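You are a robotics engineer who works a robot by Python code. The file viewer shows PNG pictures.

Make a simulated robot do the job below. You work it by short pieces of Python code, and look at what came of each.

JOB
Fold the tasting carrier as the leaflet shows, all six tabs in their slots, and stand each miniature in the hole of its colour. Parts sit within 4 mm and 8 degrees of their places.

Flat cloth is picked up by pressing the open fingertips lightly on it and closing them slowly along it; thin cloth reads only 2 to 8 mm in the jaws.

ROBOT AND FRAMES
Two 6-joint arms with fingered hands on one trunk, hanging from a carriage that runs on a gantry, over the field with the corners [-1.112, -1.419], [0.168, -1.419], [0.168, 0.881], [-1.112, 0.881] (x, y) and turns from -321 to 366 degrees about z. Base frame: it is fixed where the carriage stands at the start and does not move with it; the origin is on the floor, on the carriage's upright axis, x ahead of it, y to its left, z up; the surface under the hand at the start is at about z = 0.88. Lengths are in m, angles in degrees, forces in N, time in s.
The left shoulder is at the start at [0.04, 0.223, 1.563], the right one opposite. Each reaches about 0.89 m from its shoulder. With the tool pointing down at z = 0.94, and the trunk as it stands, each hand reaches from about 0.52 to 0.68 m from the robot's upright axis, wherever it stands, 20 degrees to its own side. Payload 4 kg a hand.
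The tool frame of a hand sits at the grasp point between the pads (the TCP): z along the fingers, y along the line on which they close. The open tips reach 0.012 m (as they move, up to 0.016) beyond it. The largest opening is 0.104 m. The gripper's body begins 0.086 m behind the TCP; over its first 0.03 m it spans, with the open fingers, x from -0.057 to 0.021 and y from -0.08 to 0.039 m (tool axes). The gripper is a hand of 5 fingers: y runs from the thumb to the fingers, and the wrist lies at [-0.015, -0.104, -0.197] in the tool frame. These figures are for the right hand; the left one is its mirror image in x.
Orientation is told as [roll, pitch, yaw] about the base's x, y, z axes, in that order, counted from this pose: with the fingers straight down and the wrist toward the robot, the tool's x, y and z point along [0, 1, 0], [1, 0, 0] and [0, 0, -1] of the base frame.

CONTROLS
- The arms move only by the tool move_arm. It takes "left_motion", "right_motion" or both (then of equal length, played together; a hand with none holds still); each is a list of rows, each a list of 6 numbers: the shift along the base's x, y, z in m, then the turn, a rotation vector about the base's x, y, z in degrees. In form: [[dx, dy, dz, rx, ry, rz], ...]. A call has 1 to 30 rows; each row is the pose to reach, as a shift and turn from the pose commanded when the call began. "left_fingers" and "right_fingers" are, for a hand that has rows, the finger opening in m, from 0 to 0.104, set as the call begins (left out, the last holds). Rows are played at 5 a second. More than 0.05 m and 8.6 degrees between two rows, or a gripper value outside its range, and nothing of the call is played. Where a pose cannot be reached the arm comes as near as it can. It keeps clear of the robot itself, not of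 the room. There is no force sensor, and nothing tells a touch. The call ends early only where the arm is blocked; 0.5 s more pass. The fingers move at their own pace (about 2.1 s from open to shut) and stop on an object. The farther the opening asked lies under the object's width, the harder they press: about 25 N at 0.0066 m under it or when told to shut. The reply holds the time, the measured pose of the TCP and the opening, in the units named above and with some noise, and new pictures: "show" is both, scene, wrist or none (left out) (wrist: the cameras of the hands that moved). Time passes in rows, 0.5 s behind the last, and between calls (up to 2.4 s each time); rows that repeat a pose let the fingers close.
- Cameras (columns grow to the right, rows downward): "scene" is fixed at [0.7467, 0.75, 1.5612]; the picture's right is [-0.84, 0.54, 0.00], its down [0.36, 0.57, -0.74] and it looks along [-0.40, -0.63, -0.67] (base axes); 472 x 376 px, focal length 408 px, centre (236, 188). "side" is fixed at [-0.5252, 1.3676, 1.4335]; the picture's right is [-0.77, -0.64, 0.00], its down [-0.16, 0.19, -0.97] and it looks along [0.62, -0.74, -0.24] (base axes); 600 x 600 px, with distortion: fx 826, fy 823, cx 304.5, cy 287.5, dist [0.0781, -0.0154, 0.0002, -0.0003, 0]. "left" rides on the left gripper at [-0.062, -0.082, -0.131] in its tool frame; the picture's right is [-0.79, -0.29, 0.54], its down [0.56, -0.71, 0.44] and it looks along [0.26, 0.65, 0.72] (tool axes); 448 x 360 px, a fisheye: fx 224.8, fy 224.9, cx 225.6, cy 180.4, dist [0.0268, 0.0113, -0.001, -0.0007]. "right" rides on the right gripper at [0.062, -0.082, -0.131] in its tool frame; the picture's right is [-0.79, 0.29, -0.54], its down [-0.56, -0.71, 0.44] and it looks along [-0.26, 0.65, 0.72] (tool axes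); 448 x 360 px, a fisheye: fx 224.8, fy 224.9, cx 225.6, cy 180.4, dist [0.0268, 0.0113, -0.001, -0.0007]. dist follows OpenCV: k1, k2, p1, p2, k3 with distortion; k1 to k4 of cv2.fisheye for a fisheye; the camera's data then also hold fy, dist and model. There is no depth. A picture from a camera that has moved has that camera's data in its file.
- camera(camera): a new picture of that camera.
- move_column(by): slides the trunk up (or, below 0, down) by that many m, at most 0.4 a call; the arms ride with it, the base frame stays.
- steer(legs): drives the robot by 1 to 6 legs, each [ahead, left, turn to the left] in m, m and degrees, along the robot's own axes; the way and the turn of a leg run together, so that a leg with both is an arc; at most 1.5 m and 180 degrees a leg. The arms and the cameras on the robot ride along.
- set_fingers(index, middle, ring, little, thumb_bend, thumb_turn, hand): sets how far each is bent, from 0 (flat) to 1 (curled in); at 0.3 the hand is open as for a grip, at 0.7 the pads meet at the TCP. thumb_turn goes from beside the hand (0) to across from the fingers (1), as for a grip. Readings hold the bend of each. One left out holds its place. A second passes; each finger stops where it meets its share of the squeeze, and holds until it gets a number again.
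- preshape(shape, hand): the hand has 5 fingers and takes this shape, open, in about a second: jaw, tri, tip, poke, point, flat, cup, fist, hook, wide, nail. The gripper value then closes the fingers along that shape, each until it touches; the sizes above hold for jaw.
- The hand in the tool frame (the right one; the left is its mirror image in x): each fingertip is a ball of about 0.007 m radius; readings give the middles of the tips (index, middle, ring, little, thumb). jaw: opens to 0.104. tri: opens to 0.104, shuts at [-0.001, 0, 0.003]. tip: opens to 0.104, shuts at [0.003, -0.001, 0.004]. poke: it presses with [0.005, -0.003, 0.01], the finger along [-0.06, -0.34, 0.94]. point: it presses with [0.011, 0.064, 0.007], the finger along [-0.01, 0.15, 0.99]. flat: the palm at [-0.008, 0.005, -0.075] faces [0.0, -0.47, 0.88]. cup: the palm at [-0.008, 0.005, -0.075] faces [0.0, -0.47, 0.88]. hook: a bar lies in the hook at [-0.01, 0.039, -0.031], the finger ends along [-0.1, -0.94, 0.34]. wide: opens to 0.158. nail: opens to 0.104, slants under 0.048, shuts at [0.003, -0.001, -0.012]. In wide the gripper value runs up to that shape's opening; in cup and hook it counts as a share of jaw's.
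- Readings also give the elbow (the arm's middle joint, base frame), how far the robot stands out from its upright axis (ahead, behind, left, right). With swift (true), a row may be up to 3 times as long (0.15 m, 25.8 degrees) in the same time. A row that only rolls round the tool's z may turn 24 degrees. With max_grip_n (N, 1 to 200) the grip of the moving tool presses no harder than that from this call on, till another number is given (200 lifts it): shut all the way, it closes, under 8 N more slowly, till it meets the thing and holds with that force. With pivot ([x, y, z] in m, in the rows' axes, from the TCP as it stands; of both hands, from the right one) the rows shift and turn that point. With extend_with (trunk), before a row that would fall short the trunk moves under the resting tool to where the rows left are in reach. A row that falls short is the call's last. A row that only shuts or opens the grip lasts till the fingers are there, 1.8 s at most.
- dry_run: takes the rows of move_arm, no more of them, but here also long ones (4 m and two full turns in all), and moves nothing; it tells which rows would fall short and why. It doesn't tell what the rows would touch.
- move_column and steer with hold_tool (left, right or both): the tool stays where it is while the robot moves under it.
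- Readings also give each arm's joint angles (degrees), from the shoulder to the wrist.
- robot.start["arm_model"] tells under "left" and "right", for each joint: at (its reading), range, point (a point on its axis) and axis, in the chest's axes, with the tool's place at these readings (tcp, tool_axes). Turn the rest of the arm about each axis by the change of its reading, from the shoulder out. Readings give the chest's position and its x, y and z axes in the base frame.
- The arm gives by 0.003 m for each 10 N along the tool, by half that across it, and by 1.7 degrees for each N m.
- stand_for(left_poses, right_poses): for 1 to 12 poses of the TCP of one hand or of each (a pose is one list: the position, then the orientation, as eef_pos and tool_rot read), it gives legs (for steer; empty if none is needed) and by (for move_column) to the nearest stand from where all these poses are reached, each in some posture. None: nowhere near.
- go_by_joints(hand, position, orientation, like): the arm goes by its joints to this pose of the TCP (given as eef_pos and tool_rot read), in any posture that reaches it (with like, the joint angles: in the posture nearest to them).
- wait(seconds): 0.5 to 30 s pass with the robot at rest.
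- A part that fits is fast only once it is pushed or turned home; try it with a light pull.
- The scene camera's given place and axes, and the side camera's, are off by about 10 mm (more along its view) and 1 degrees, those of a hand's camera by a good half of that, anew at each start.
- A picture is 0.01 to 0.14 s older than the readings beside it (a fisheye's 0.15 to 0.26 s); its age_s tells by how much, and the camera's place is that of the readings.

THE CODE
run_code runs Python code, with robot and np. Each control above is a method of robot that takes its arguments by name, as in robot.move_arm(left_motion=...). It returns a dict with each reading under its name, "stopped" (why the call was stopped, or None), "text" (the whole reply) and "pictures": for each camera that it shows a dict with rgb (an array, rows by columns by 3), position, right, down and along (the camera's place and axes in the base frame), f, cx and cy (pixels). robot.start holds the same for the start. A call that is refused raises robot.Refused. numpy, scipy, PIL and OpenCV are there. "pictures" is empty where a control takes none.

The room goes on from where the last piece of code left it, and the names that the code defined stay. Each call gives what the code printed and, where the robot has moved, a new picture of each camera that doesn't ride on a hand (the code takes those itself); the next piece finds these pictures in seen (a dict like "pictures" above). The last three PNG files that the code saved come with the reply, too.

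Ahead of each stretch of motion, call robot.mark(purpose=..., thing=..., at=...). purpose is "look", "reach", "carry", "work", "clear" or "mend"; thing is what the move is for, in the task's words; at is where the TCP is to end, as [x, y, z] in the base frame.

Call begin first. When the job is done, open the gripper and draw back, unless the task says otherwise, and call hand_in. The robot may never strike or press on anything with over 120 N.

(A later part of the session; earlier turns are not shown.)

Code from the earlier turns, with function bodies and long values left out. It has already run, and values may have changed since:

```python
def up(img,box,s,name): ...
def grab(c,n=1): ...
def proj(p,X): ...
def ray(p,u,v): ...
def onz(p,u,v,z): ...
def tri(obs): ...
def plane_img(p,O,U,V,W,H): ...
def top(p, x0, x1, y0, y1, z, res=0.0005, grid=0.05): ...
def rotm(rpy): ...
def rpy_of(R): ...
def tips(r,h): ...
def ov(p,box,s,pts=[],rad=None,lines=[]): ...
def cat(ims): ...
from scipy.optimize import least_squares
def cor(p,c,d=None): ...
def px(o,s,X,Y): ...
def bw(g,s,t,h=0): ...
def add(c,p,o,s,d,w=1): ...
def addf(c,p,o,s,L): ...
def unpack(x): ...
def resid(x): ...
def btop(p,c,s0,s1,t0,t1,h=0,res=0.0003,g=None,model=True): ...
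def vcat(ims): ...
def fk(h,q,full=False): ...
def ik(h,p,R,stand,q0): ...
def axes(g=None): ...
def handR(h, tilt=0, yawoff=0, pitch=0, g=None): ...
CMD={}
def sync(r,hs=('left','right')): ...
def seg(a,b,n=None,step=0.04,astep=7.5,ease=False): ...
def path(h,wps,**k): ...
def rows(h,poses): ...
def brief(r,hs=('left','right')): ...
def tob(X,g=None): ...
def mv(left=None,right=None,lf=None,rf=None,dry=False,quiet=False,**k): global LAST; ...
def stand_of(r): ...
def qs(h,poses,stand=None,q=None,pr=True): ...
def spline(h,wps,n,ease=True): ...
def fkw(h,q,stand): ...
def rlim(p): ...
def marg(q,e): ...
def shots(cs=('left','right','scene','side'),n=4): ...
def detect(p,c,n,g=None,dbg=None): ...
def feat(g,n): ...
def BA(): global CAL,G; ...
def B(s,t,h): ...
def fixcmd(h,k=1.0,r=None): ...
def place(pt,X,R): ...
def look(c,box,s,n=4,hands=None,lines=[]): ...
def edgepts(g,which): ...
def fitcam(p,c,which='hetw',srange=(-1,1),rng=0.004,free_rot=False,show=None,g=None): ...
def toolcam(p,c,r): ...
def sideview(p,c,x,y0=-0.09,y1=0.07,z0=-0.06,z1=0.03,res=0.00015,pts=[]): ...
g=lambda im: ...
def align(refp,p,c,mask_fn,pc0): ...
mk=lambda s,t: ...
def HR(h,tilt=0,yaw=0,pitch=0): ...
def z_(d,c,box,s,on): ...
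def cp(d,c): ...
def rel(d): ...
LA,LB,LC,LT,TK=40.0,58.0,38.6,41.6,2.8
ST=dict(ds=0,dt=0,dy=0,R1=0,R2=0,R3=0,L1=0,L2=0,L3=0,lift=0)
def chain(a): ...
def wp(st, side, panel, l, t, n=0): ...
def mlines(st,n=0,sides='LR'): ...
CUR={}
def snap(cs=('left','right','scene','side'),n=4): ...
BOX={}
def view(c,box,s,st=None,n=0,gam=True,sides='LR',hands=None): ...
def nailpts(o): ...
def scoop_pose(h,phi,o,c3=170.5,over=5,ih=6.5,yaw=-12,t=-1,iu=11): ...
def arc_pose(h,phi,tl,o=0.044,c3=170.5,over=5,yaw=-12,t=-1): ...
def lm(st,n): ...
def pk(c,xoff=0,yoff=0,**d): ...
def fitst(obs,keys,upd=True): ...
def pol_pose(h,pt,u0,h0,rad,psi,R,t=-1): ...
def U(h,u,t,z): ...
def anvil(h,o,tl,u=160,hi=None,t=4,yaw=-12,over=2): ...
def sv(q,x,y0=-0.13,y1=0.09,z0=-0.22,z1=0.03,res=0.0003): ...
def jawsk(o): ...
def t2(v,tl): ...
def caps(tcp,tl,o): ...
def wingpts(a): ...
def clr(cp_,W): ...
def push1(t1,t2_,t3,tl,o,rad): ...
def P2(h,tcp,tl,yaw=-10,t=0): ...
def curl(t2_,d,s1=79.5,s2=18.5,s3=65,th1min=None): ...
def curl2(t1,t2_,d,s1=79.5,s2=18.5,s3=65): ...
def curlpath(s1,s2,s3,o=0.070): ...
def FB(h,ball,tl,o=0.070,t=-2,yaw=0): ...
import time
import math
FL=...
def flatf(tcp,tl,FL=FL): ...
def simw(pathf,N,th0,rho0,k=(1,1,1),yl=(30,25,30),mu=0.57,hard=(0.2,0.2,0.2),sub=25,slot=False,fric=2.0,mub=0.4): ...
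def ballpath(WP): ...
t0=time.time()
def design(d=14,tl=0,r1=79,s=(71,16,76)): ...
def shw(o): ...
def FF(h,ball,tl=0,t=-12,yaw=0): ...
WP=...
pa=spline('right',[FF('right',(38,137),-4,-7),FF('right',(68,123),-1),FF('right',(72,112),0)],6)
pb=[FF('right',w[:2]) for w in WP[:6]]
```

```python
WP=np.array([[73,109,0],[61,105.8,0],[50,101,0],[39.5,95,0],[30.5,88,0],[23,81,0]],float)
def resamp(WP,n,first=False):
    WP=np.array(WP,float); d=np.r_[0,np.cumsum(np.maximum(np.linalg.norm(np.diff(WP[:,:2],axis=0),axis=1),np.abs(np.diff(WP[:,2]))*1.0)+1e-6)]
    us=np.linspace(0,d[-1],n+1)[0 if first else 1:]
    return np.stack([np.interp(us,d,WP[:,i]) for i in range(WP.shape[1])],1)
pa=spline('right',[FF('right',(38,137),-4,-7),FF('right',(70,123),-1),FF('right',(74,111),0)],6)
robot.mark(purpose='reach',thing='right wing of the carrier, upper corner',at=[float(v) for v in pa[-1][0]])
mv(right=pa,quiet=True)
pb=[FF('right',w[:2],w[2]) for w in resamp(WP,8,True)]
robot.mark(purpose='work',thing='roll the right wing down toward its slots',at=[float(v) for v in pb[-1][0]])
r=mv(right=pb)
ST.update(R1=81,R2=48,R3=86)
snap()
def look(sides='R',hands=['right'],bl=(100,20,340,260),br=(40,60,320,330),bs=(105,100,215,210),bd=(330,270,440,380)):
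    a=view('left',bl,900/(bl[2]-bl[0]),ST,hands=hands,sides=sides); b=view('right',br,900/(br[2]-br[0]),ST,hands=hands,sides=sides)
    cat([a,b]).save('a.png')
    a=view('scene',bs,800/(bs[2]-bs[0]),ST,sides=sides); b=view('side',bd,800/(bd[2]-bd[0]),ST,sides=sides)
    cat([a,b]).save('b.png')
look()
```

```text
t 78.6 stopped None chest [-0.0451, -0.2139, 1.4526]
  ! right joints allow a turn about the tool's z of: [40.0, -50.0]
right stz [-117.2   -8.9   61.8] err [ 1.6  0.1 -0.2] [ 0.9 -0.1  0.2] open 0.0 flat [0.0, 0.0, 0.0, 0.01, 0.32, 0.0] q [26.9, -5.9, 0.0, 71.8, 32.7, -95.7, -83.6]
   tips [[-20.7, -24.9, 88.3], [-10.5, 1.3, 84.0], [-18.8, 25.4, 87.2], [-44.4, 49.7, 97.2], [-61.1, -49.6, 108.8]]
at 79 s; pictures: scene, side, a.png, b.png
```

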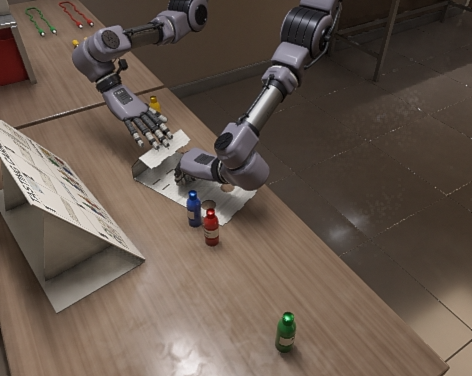

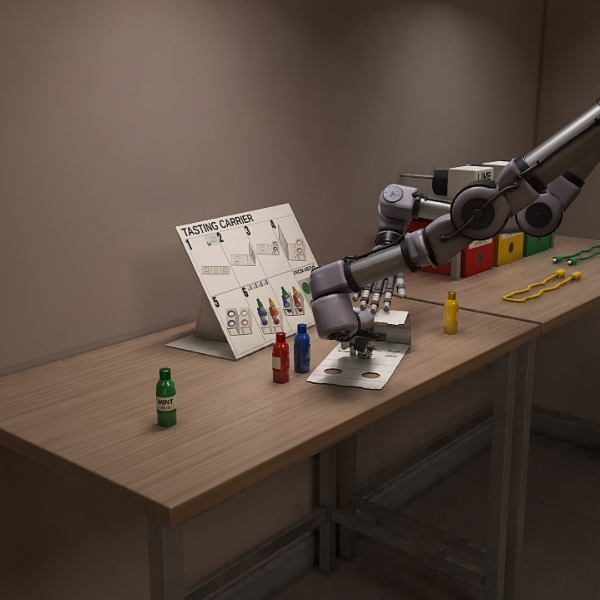

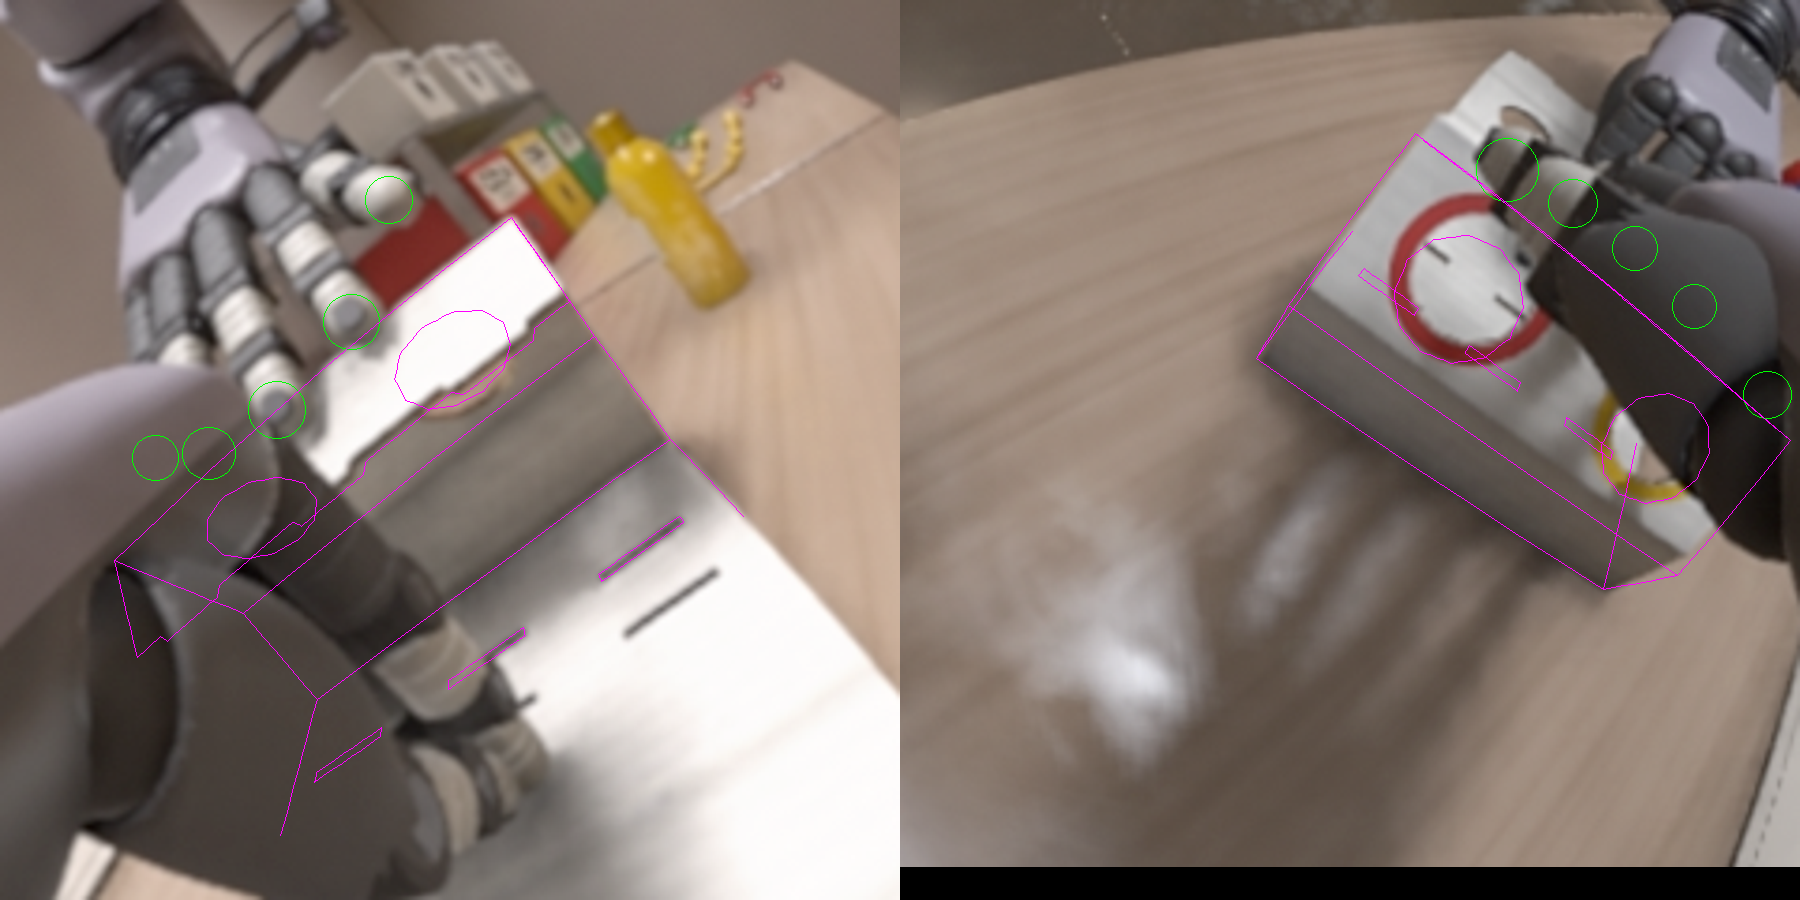

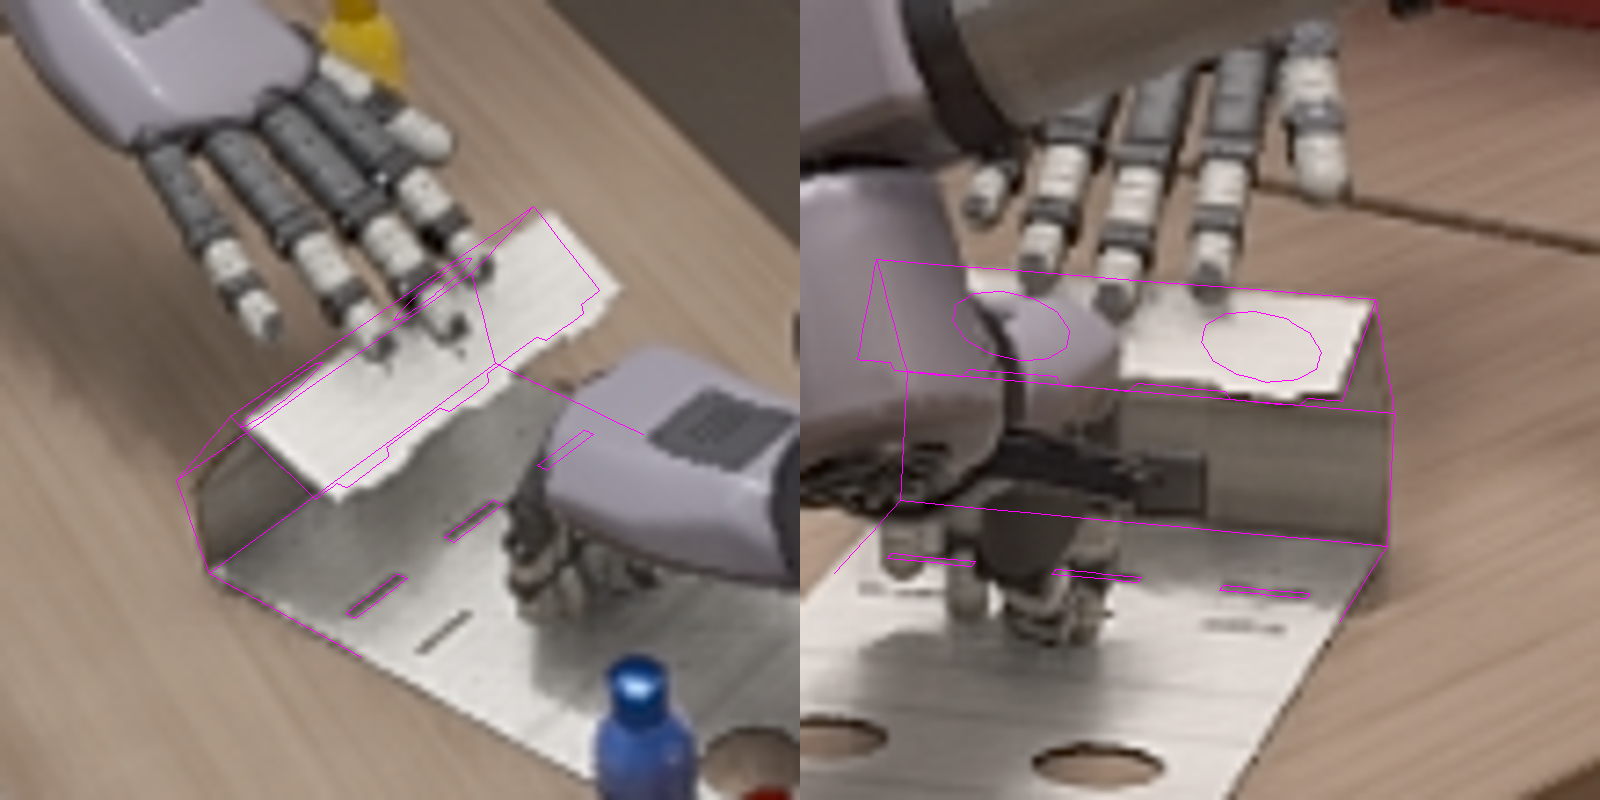

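```python
obs=pk('scene',0,c2_R_F_o=(197,490),c3_R_F_o=(245,425),c3_R_N_o=(552,210),e_R_F_o=(330,500),e_R_N_o=(622,288))+pk('side',800,c3_R_N_o=(1373,300),e_R_N_o=(1340,390))+pk('left',0,c3_R_N_o=(512,217),e_R_N_o=(563,292),c1_R_N_m=(668,440))+pk('right',900,c2_R_N_o=(1312,288),c2_R_F_o=(1685,553),c1_R_N_o=(1258,358),c1_R_F_o=(1607,588))
fitst(obs,['R1','R2','R3'])
look()
```

```text
{'R1': (93.5, 1.2), 'R2': (34.7, 1.9), 'R3': (81.5, 2.0)} rms 0.84 [ 0.4 -0.  -0.9  0.3  1.4  0.2]
R [[74.0, -1.4], [71.6, 38.5], [35.7, 84.1], [2.2, 65.0]]
at 79 s; pictures: a.png, b.png
```

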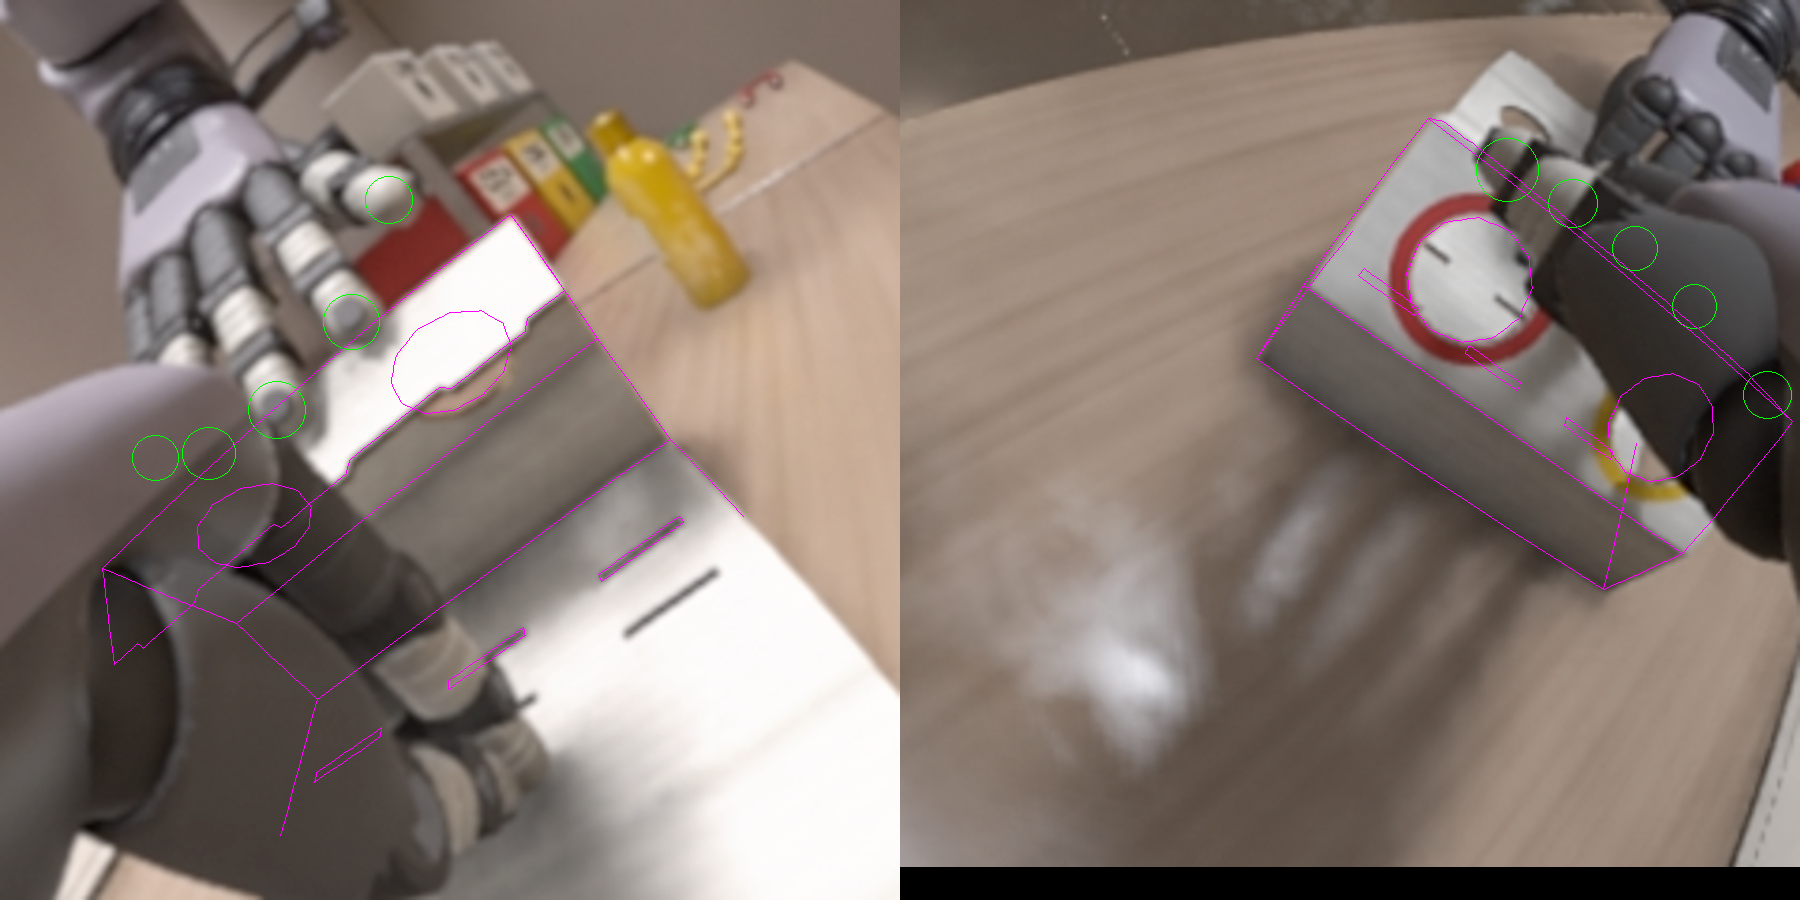

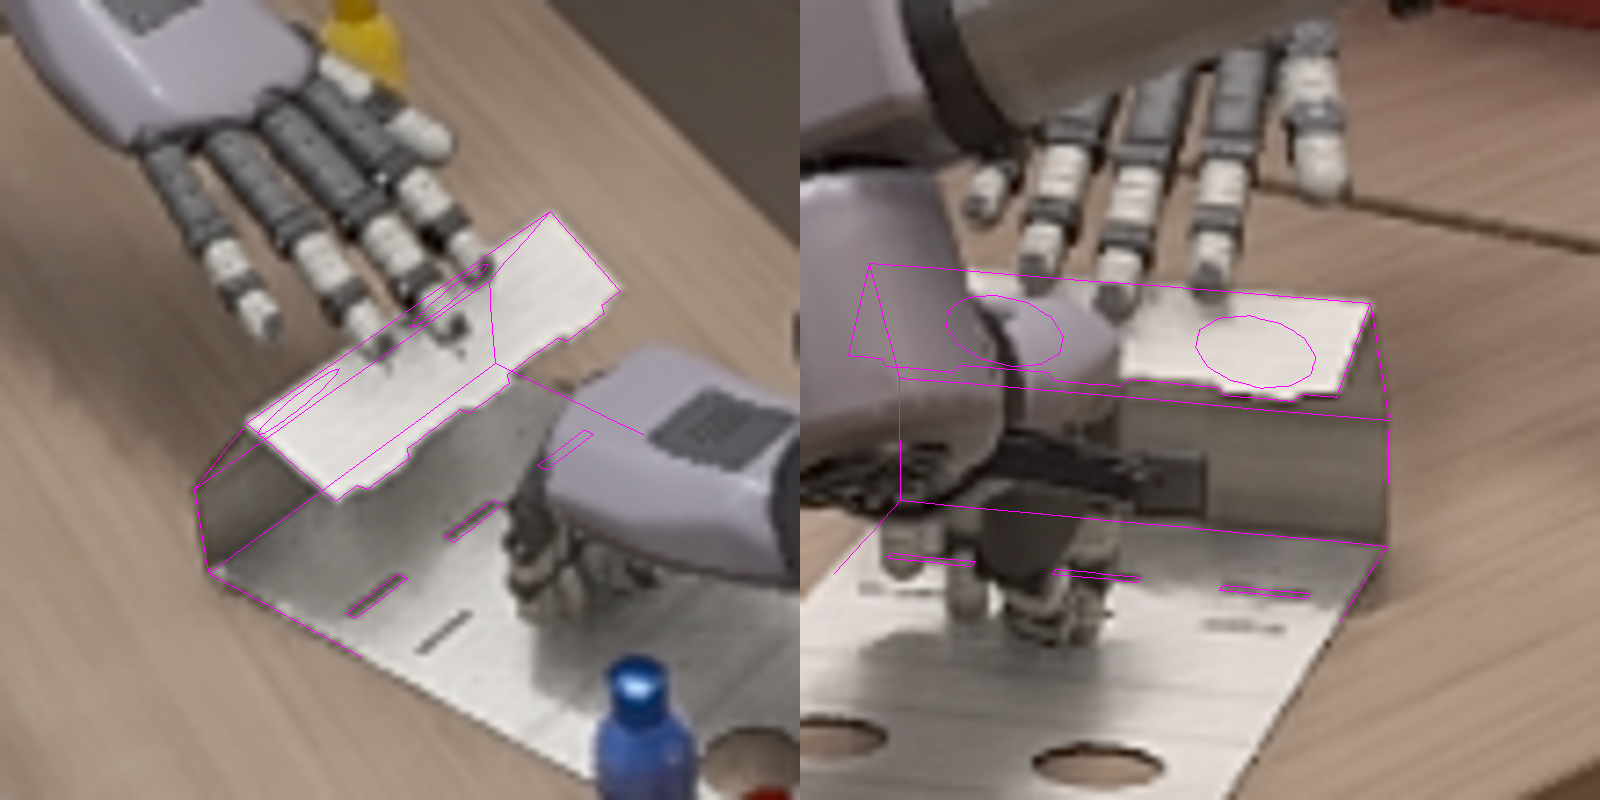

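```python
def rot2(a): a=np.radians(a); return np.array([[np.cos(a),-np.sin(a)],[np.sin(a),np.cos(a)]])
KOFF=np.array([15.8,0.1]); COMP=np.array([3.0,-3.0])
def FK_(h,K,tl,t=-12): return FF(h,np.array(K)-rot2(tl)@KOFF+COMP,tl,t)
WK=[list(chain([a,b,80])[0][2])+[tl] for a,b,tl in [(93.5,34.7,0),(91,46,2),(88,58,4),(84,70,5),(80,82,6),(76,92,6)]]
print(np.round(WK,1))
pb=[FK_('right',w[:2],w[2]) for w in resamp(WK,8)]
d=mv(right=pb,dry=True)
if 'every row' in d['text']:
    robot.mark(purpose='work',thing='roll the right wing down toward its slots',at=[float(v) for v in pb[-1][0]])
    r=mv(right=pb+[pb[-1]])
    ST.update(R1=76,R2=92,R3=78)
    snap(); look()
```

```text
[[35.7 84.1  0. ]
 [30.9 78.1  2. ]
 [27.3 71.   4. ]
 [26.1 63.8  5. ]
 [25.8 55.9  6. ]
 [26.9 49.5  6. ]]
every row is in reach
right fingertips at the last pose, as now bent (base frame): [[0.43, -0.033, 0.934], [0.45, -0.015, 0.927], [0.476, -0.014, 0.932], [0.507, -0.027, 0.944], [0.421, -0.078, 0.959]]
t 80.9 stopped None chest [-0.0451, -0.2139, 1.4525]
  ! right joints allow a turn about the tool's z of: [30.0, -40.0]
right stz [-110.5   -8.4   36.5] err [ 1.   0.6 -0.3] [0.5 0.1 0.3] open 0.0 flat [0.0, 0.0, 0.01, 0.0, 0.32, 0.0] q [27.7, -9.5, 0.0, 65.9, 22.9, -91.5, -85.0]
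   tips [[-13.8, -25.0, 50.3], [-3.8, 0.8, 45.1], [-13.4, 25.7, 51.1], [-33.6, 49.8, 64.2], [-49.6, -48.9, 77.3]]
at 81 s; pictures: scene, side, a.png, b.png
```

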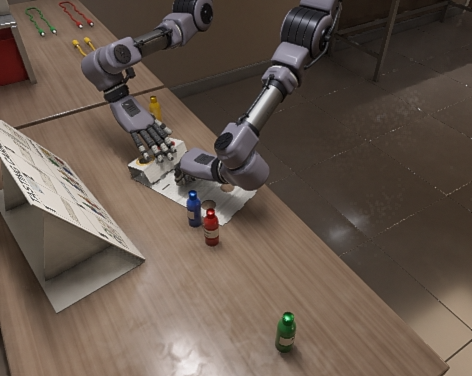

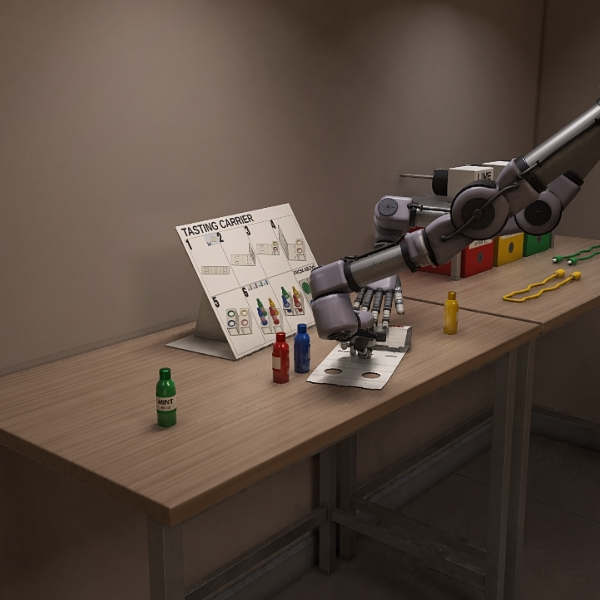

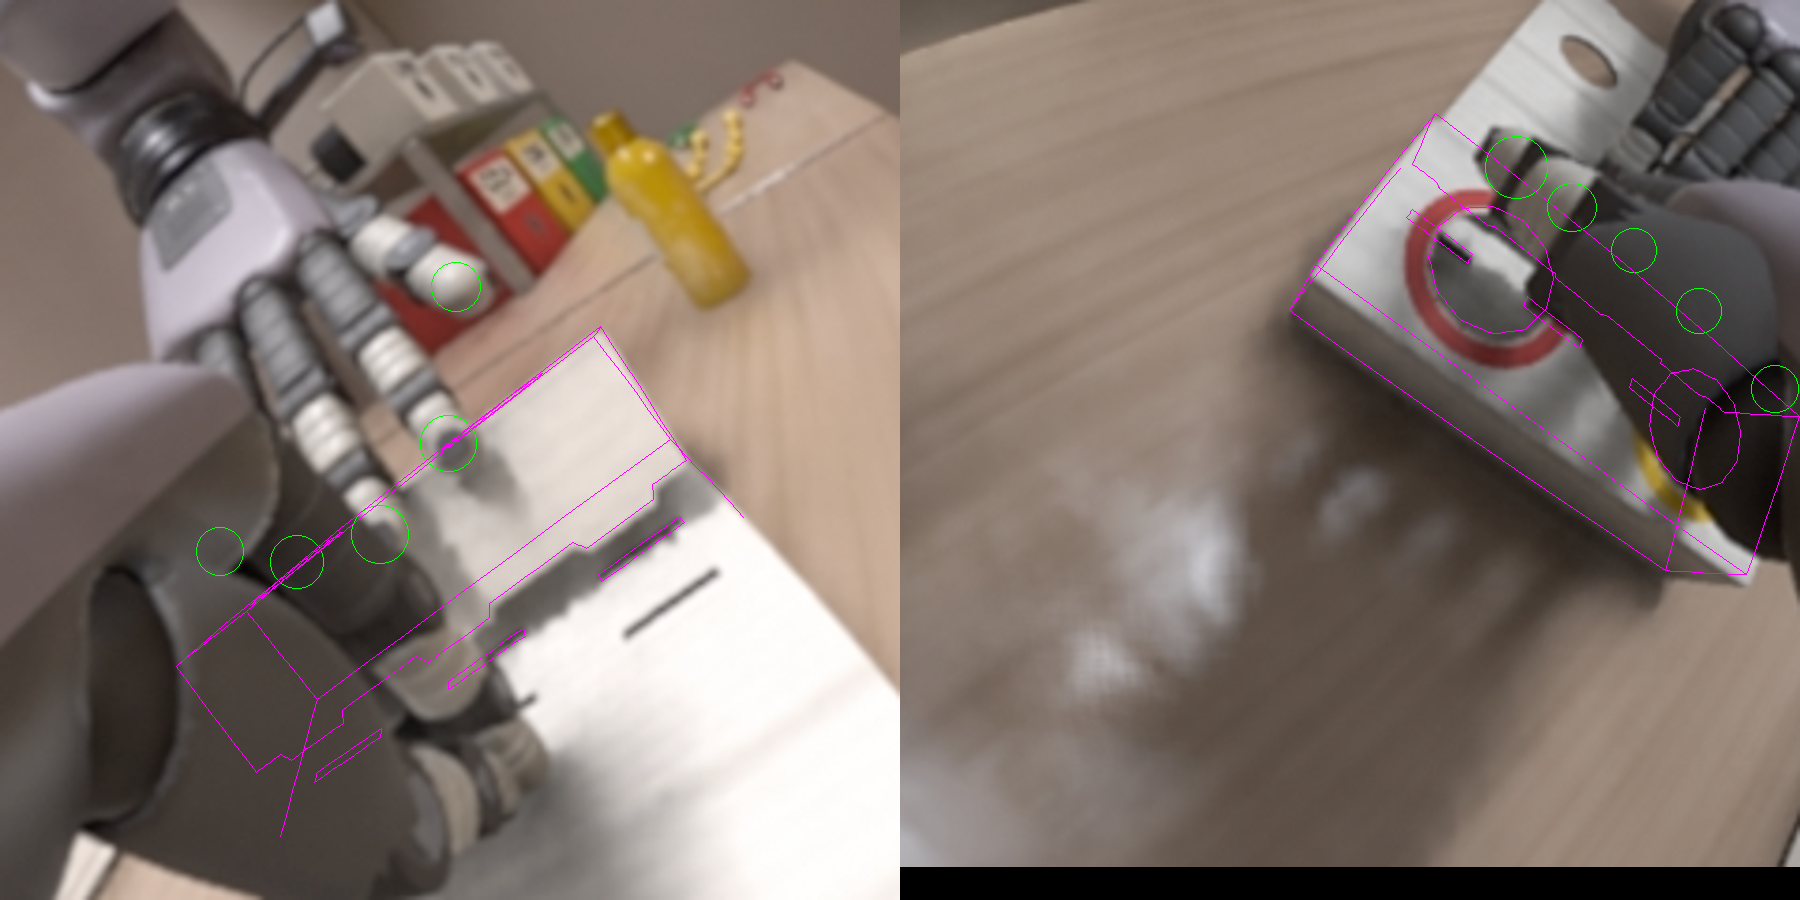

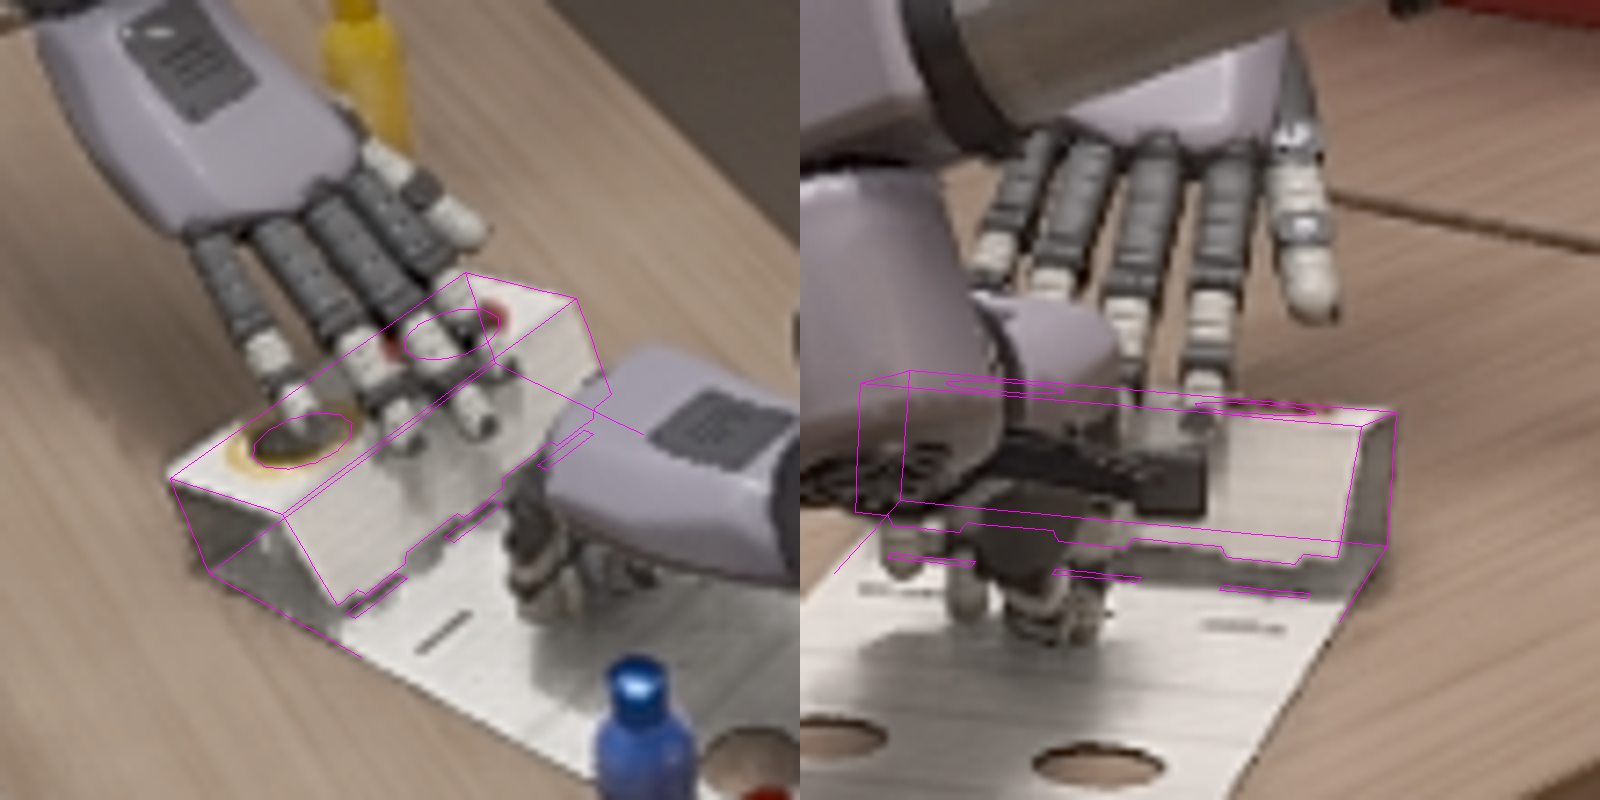

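```python
snap(n=8)
a=view('left',(205,100,305,200),9,None); b=view('right',(140,85,240,185),9,None)
cat([a,b]).save('a.png')
a=view('scene',(122,132,197,192),12,None); b=view('side',(365,315,420,360),16,None)
cat([a,b]).save('b.png')
```

```text
at 81 s; pictures: a.png, b.png
```

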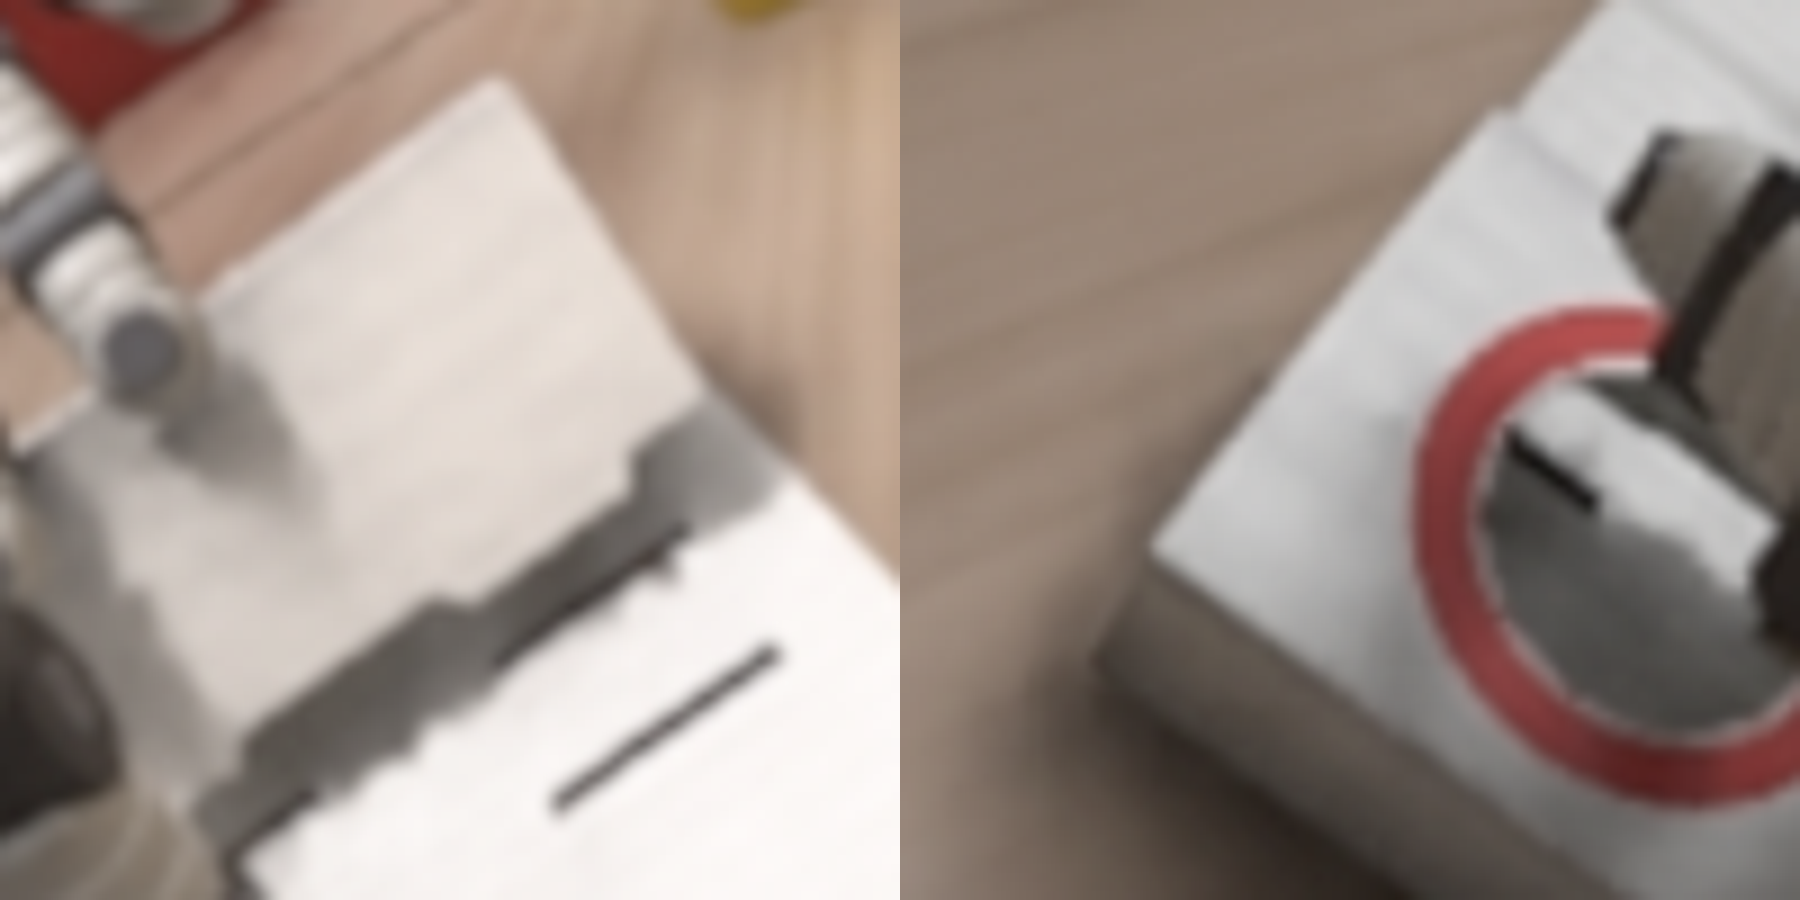

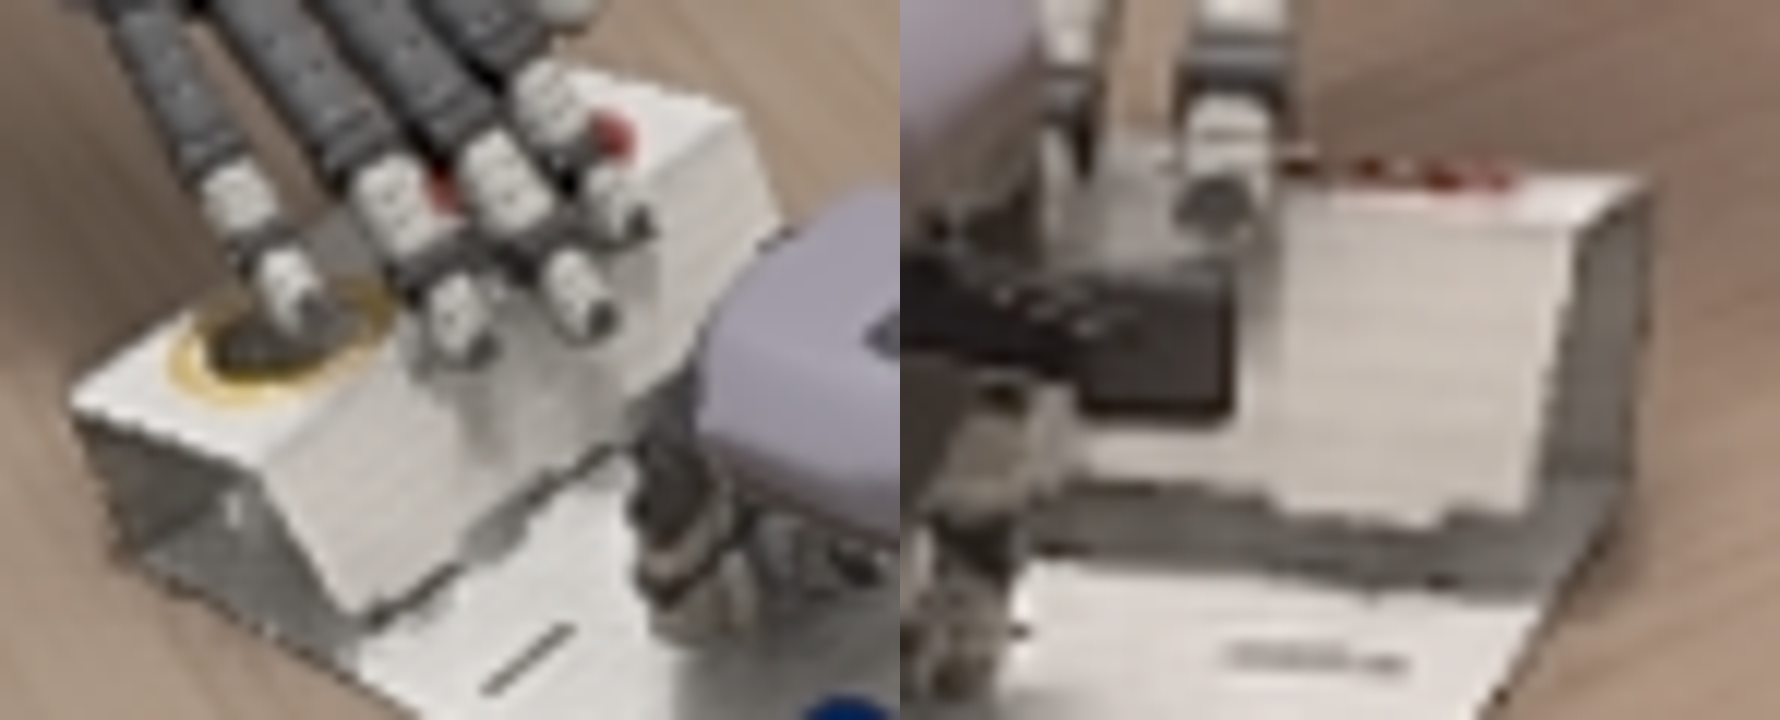

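```python
obs=pk('left',0,s_R_N=(590,592),s_L_N=(667,729),e_R_N_o=(703,395),t_R_N_o=(555,550),c3_R_N_m=(497,80))+pk('right',900,c2_R_N_m=(1152,548),c1_R_N_o=(1095,660),c3_R_N_o=(1503,108))+pk('scene',0,c2_R_F_o=(70,410),c3_R_F_m=(255,467),e_R_F_o=(350,615),c3_R_N_m=(735,108),h_R_F_o=(283,337),s_L_F=(528,660))+pk('side',900,c3_R_N_m=(1578,222),e_R_N_o=(1530,510),c2_R_N_o=(1648,175),t_R_N_o=(1355,520),s_L_N=(1315,658))
fitst(obs,['R1','R2','R3','ds','dt','dy'])
print(np.round(wingpts([ST['R1'],ST['R2'],ST['R3']])[1],1))
a=view('left',(205,100,305,200),9,ST,n=-1.4); b=view('right',(140,85,240,185),9,ST,n=1.4)
cat([a,b]).save('a.png')
```

```text
{'R1': (72.3, 1.1), 'R2': (96.6, 1.1), 'R3': (78.6, 3.0), 'ds': (9.3, 0.7), 'dt': (3.1, 0.4), 'dy': (0.6, 0.3)} rms 0.48 [-0.1  0.  -0.4  0.1  0.5  0.4]
R [[74.0, -1.4], [86.1, 36.7], [29.2, 47.9], [14.5, 12.2]]
[[74.  -1.4]
 [86.1 36.7]
 [29.2 47.9]
 [13.3  9.4]]
at 81 s; pictures: a.png
```

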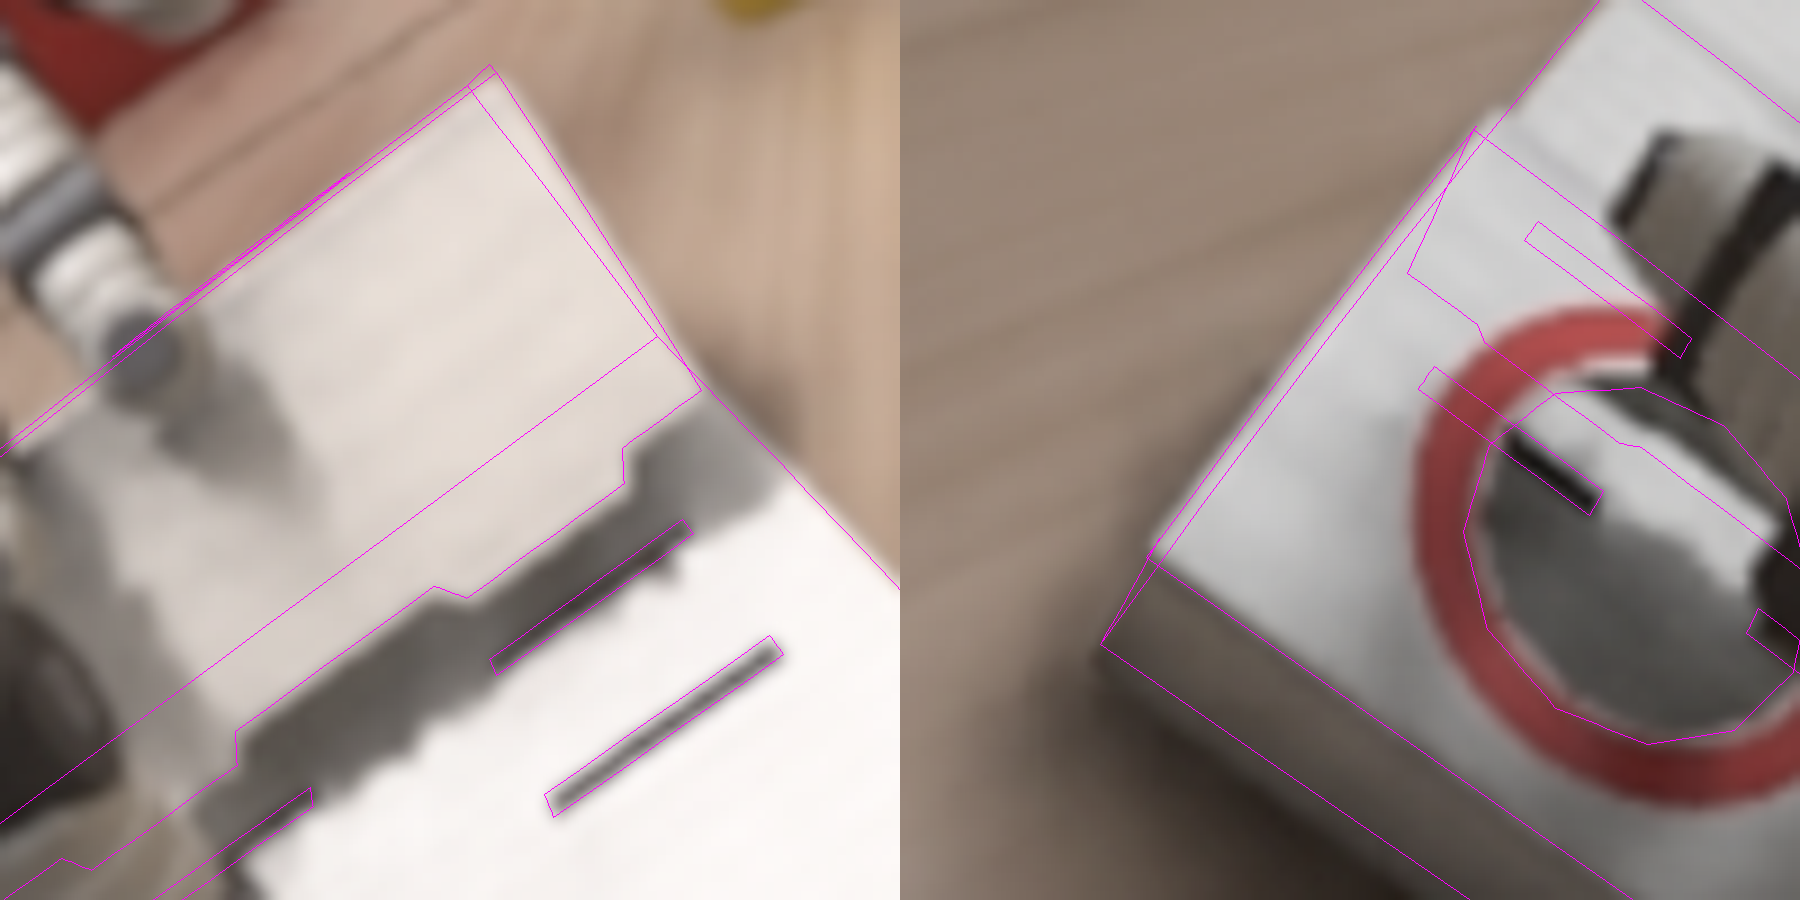

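```python
def fit2(obs,edges,keys,upd=True,sig=0.8):
    # edges: (cam,(side,panel,l,n),uv): points on a line running across the blank
    hc=[c for c in('left','right') if any(o[0]==c for o in obs+edges)]
    pcs={c:cor(CUR[c],c) for c in {q[0] for q in obs+edges}}
    def f(x):
        s=dict(ST); s.update(zip(keys,x)); o=x[len(keys):]; r=list(o/sig)
        for c,n,uv in obs:
            off=o[3*hc.index(c):][:3]/1000 if c in hc else 0
            r+=list((proj(pcs[c],lm(s,n)+off)-uv)/(0.8 if c in hc else 0.5))
        for c,(sd,p,l,n),uv in edges:
            off=o[3*hc.index(c):][:3]/1000 if c in hc else 0
            Q=proj(pcs[c],np.array([wp(s,sd,p,l,t,n)+off for t in np.linspace(-75,75,16)])); i=min(14,np.argmin(np.linalg.norm((Q[1:]+Q[:-1])/2-uv,axis=1)))
            d=Q[i+1]-Q[i]; r.append((d[0]*(uv-Q[i])[1]-d[1]*(uv-Q[i])[0])/np.linalg.norm(d)/0.5)
        return np.r_[r,(x[:len(keys)]-[ST[k] for k in keys])/60]
    s=least_squares(f,np.r_[[ST[k] for k in keys],np.zeros(3*len(hc))],loss='soft_l1',f_scale=2)
    sd=np.sqrt(np.diag(np.linalg.inv(s.jac.T@s.jac)))
    print({k:(round(float(v),1),round(float(e),1)) for k,v,e in zip(keys,s.x,sd)},'rms',round(float(np.sqrt(np.mean(s.fun**2))),2),np.round(s.x[len(keys):],1), 'edge res',np.round(s.fun[-len(keys)-len(edges):-len(keys)],1))
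    if upd: ST.update(zip(keys,map(float,s.x)))
    for side in 'RL':
        if any(k[0]==side for k in keys): print(side,np.round(wingpts([ST[side+k] for k in '123'])[1],1).tolist())
def pe(c,xoff,e,*pts):
    box,s=BOX[c]; return [(c,e,px(box[:2],s,X-xoff,Y)) for X,Y in pts]
ed=pe('right',900,('R',3,LT,1.4),(1590,388),(1625,413))+pe('right',900,('R',3,LC,1.4),(1700,462),(1760,510))+pe('right',900,('R',0,16.3,1.4),(1530,452),(1585,495))+pe('left',0,('R',3,LC,-1.4),(670,425),(350,665),(280,718))+pe('left',0,('R',3,LT,-1.4),(600,518),(510,580))
fit2(obs,ed,['R1','R2','R3','ds','dt','dy'])
```

```text
{'R1': (73.3, 0.9), 'R2': (96.2, 0.9), 'R3': (74.4, 1.1), 'ds': (8.6, 0.6), 'dt': (3.1, 0.3), 'dy': (0.6, 0.3)} rms 0.6 [-0.1  0.3 -0.9  0.1  0.6  0.5] edge res [-0.3 -0.5 -0.1  0.3  0.1  0.4  0.2 -0.9 -1.3 -0.7 -0. ]
R [[74.0, -1.4], [85.5, 36.9], [28.5, 47.5], [10.1, 10.2]]
at 81 s; pictures: none, as the robot has not moved
```

```python
COMP=np.array([1.4,-1.0])
WK=[(30.3,46,6),(31.8,43.8,6),(32.5,41.3,6),(32.5,39.2,6),(32.2,37.8,5.5),(30.8,37.3,4.5),(29,37.1,3),(27,37,1.5)]
pb=[FK_('right',w[:2],w[2]) for w in WK]
print(np.round(tob(CMD['right'][0])*1000,1),np.round(tob(FK_('right',(28.5,47.5),6)[0])*1000,1))
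robot.mark(purpose='work',thing="slide the right wing's three tabs into their slots",at=[float(v) for v in pb[-1][0]])
r=mv(right=pb+[pb[-1]])
ST.update(R1=74,R2=106,R3=75)
snap(n=8)
def look2(st=None):
    a=view('left',(205,100,305,200),9,st,n=-1.4); b=view('right',(130,75,260,205),7,st,n=-1.4)
    cat([a,b]).save('a.png')
    a=view('scene',(122,132,197,192),12,st); b=view('side',(365,315,420,360),16,st)
    cat([a,b]).save('b.png')
look2()
```

```text
[-111.5   -9.    36.8] [-112.2   -8.9   36.8]
t 83.3 stopped None chest [-0.0451, -0.2139, 1.4525]
  ! right joints allow a turn about the tool's z of: [40.0, -30.0]
right stz [-110.5   -8.8   19.5] err [-0.8  0.   0.3] [0.1 0.  0. ] open 0.096 flat [0.01, 0.0, 0.01, 0.0, 0.32, 0.0] q [28.3, -7.3, 0.0, 61.6, 29.1, -88.3, -87.3]
   tips [[-14.3, -23.6, 41.0], [-4.8, 0.8, 35.7], [-13.9, 26.0, 39.0], [-35.9, 49.4, 51.1], [-52.5, -49.1, 64.6]]
at 83 s; pictures: scene, side, a.png, b.png
```

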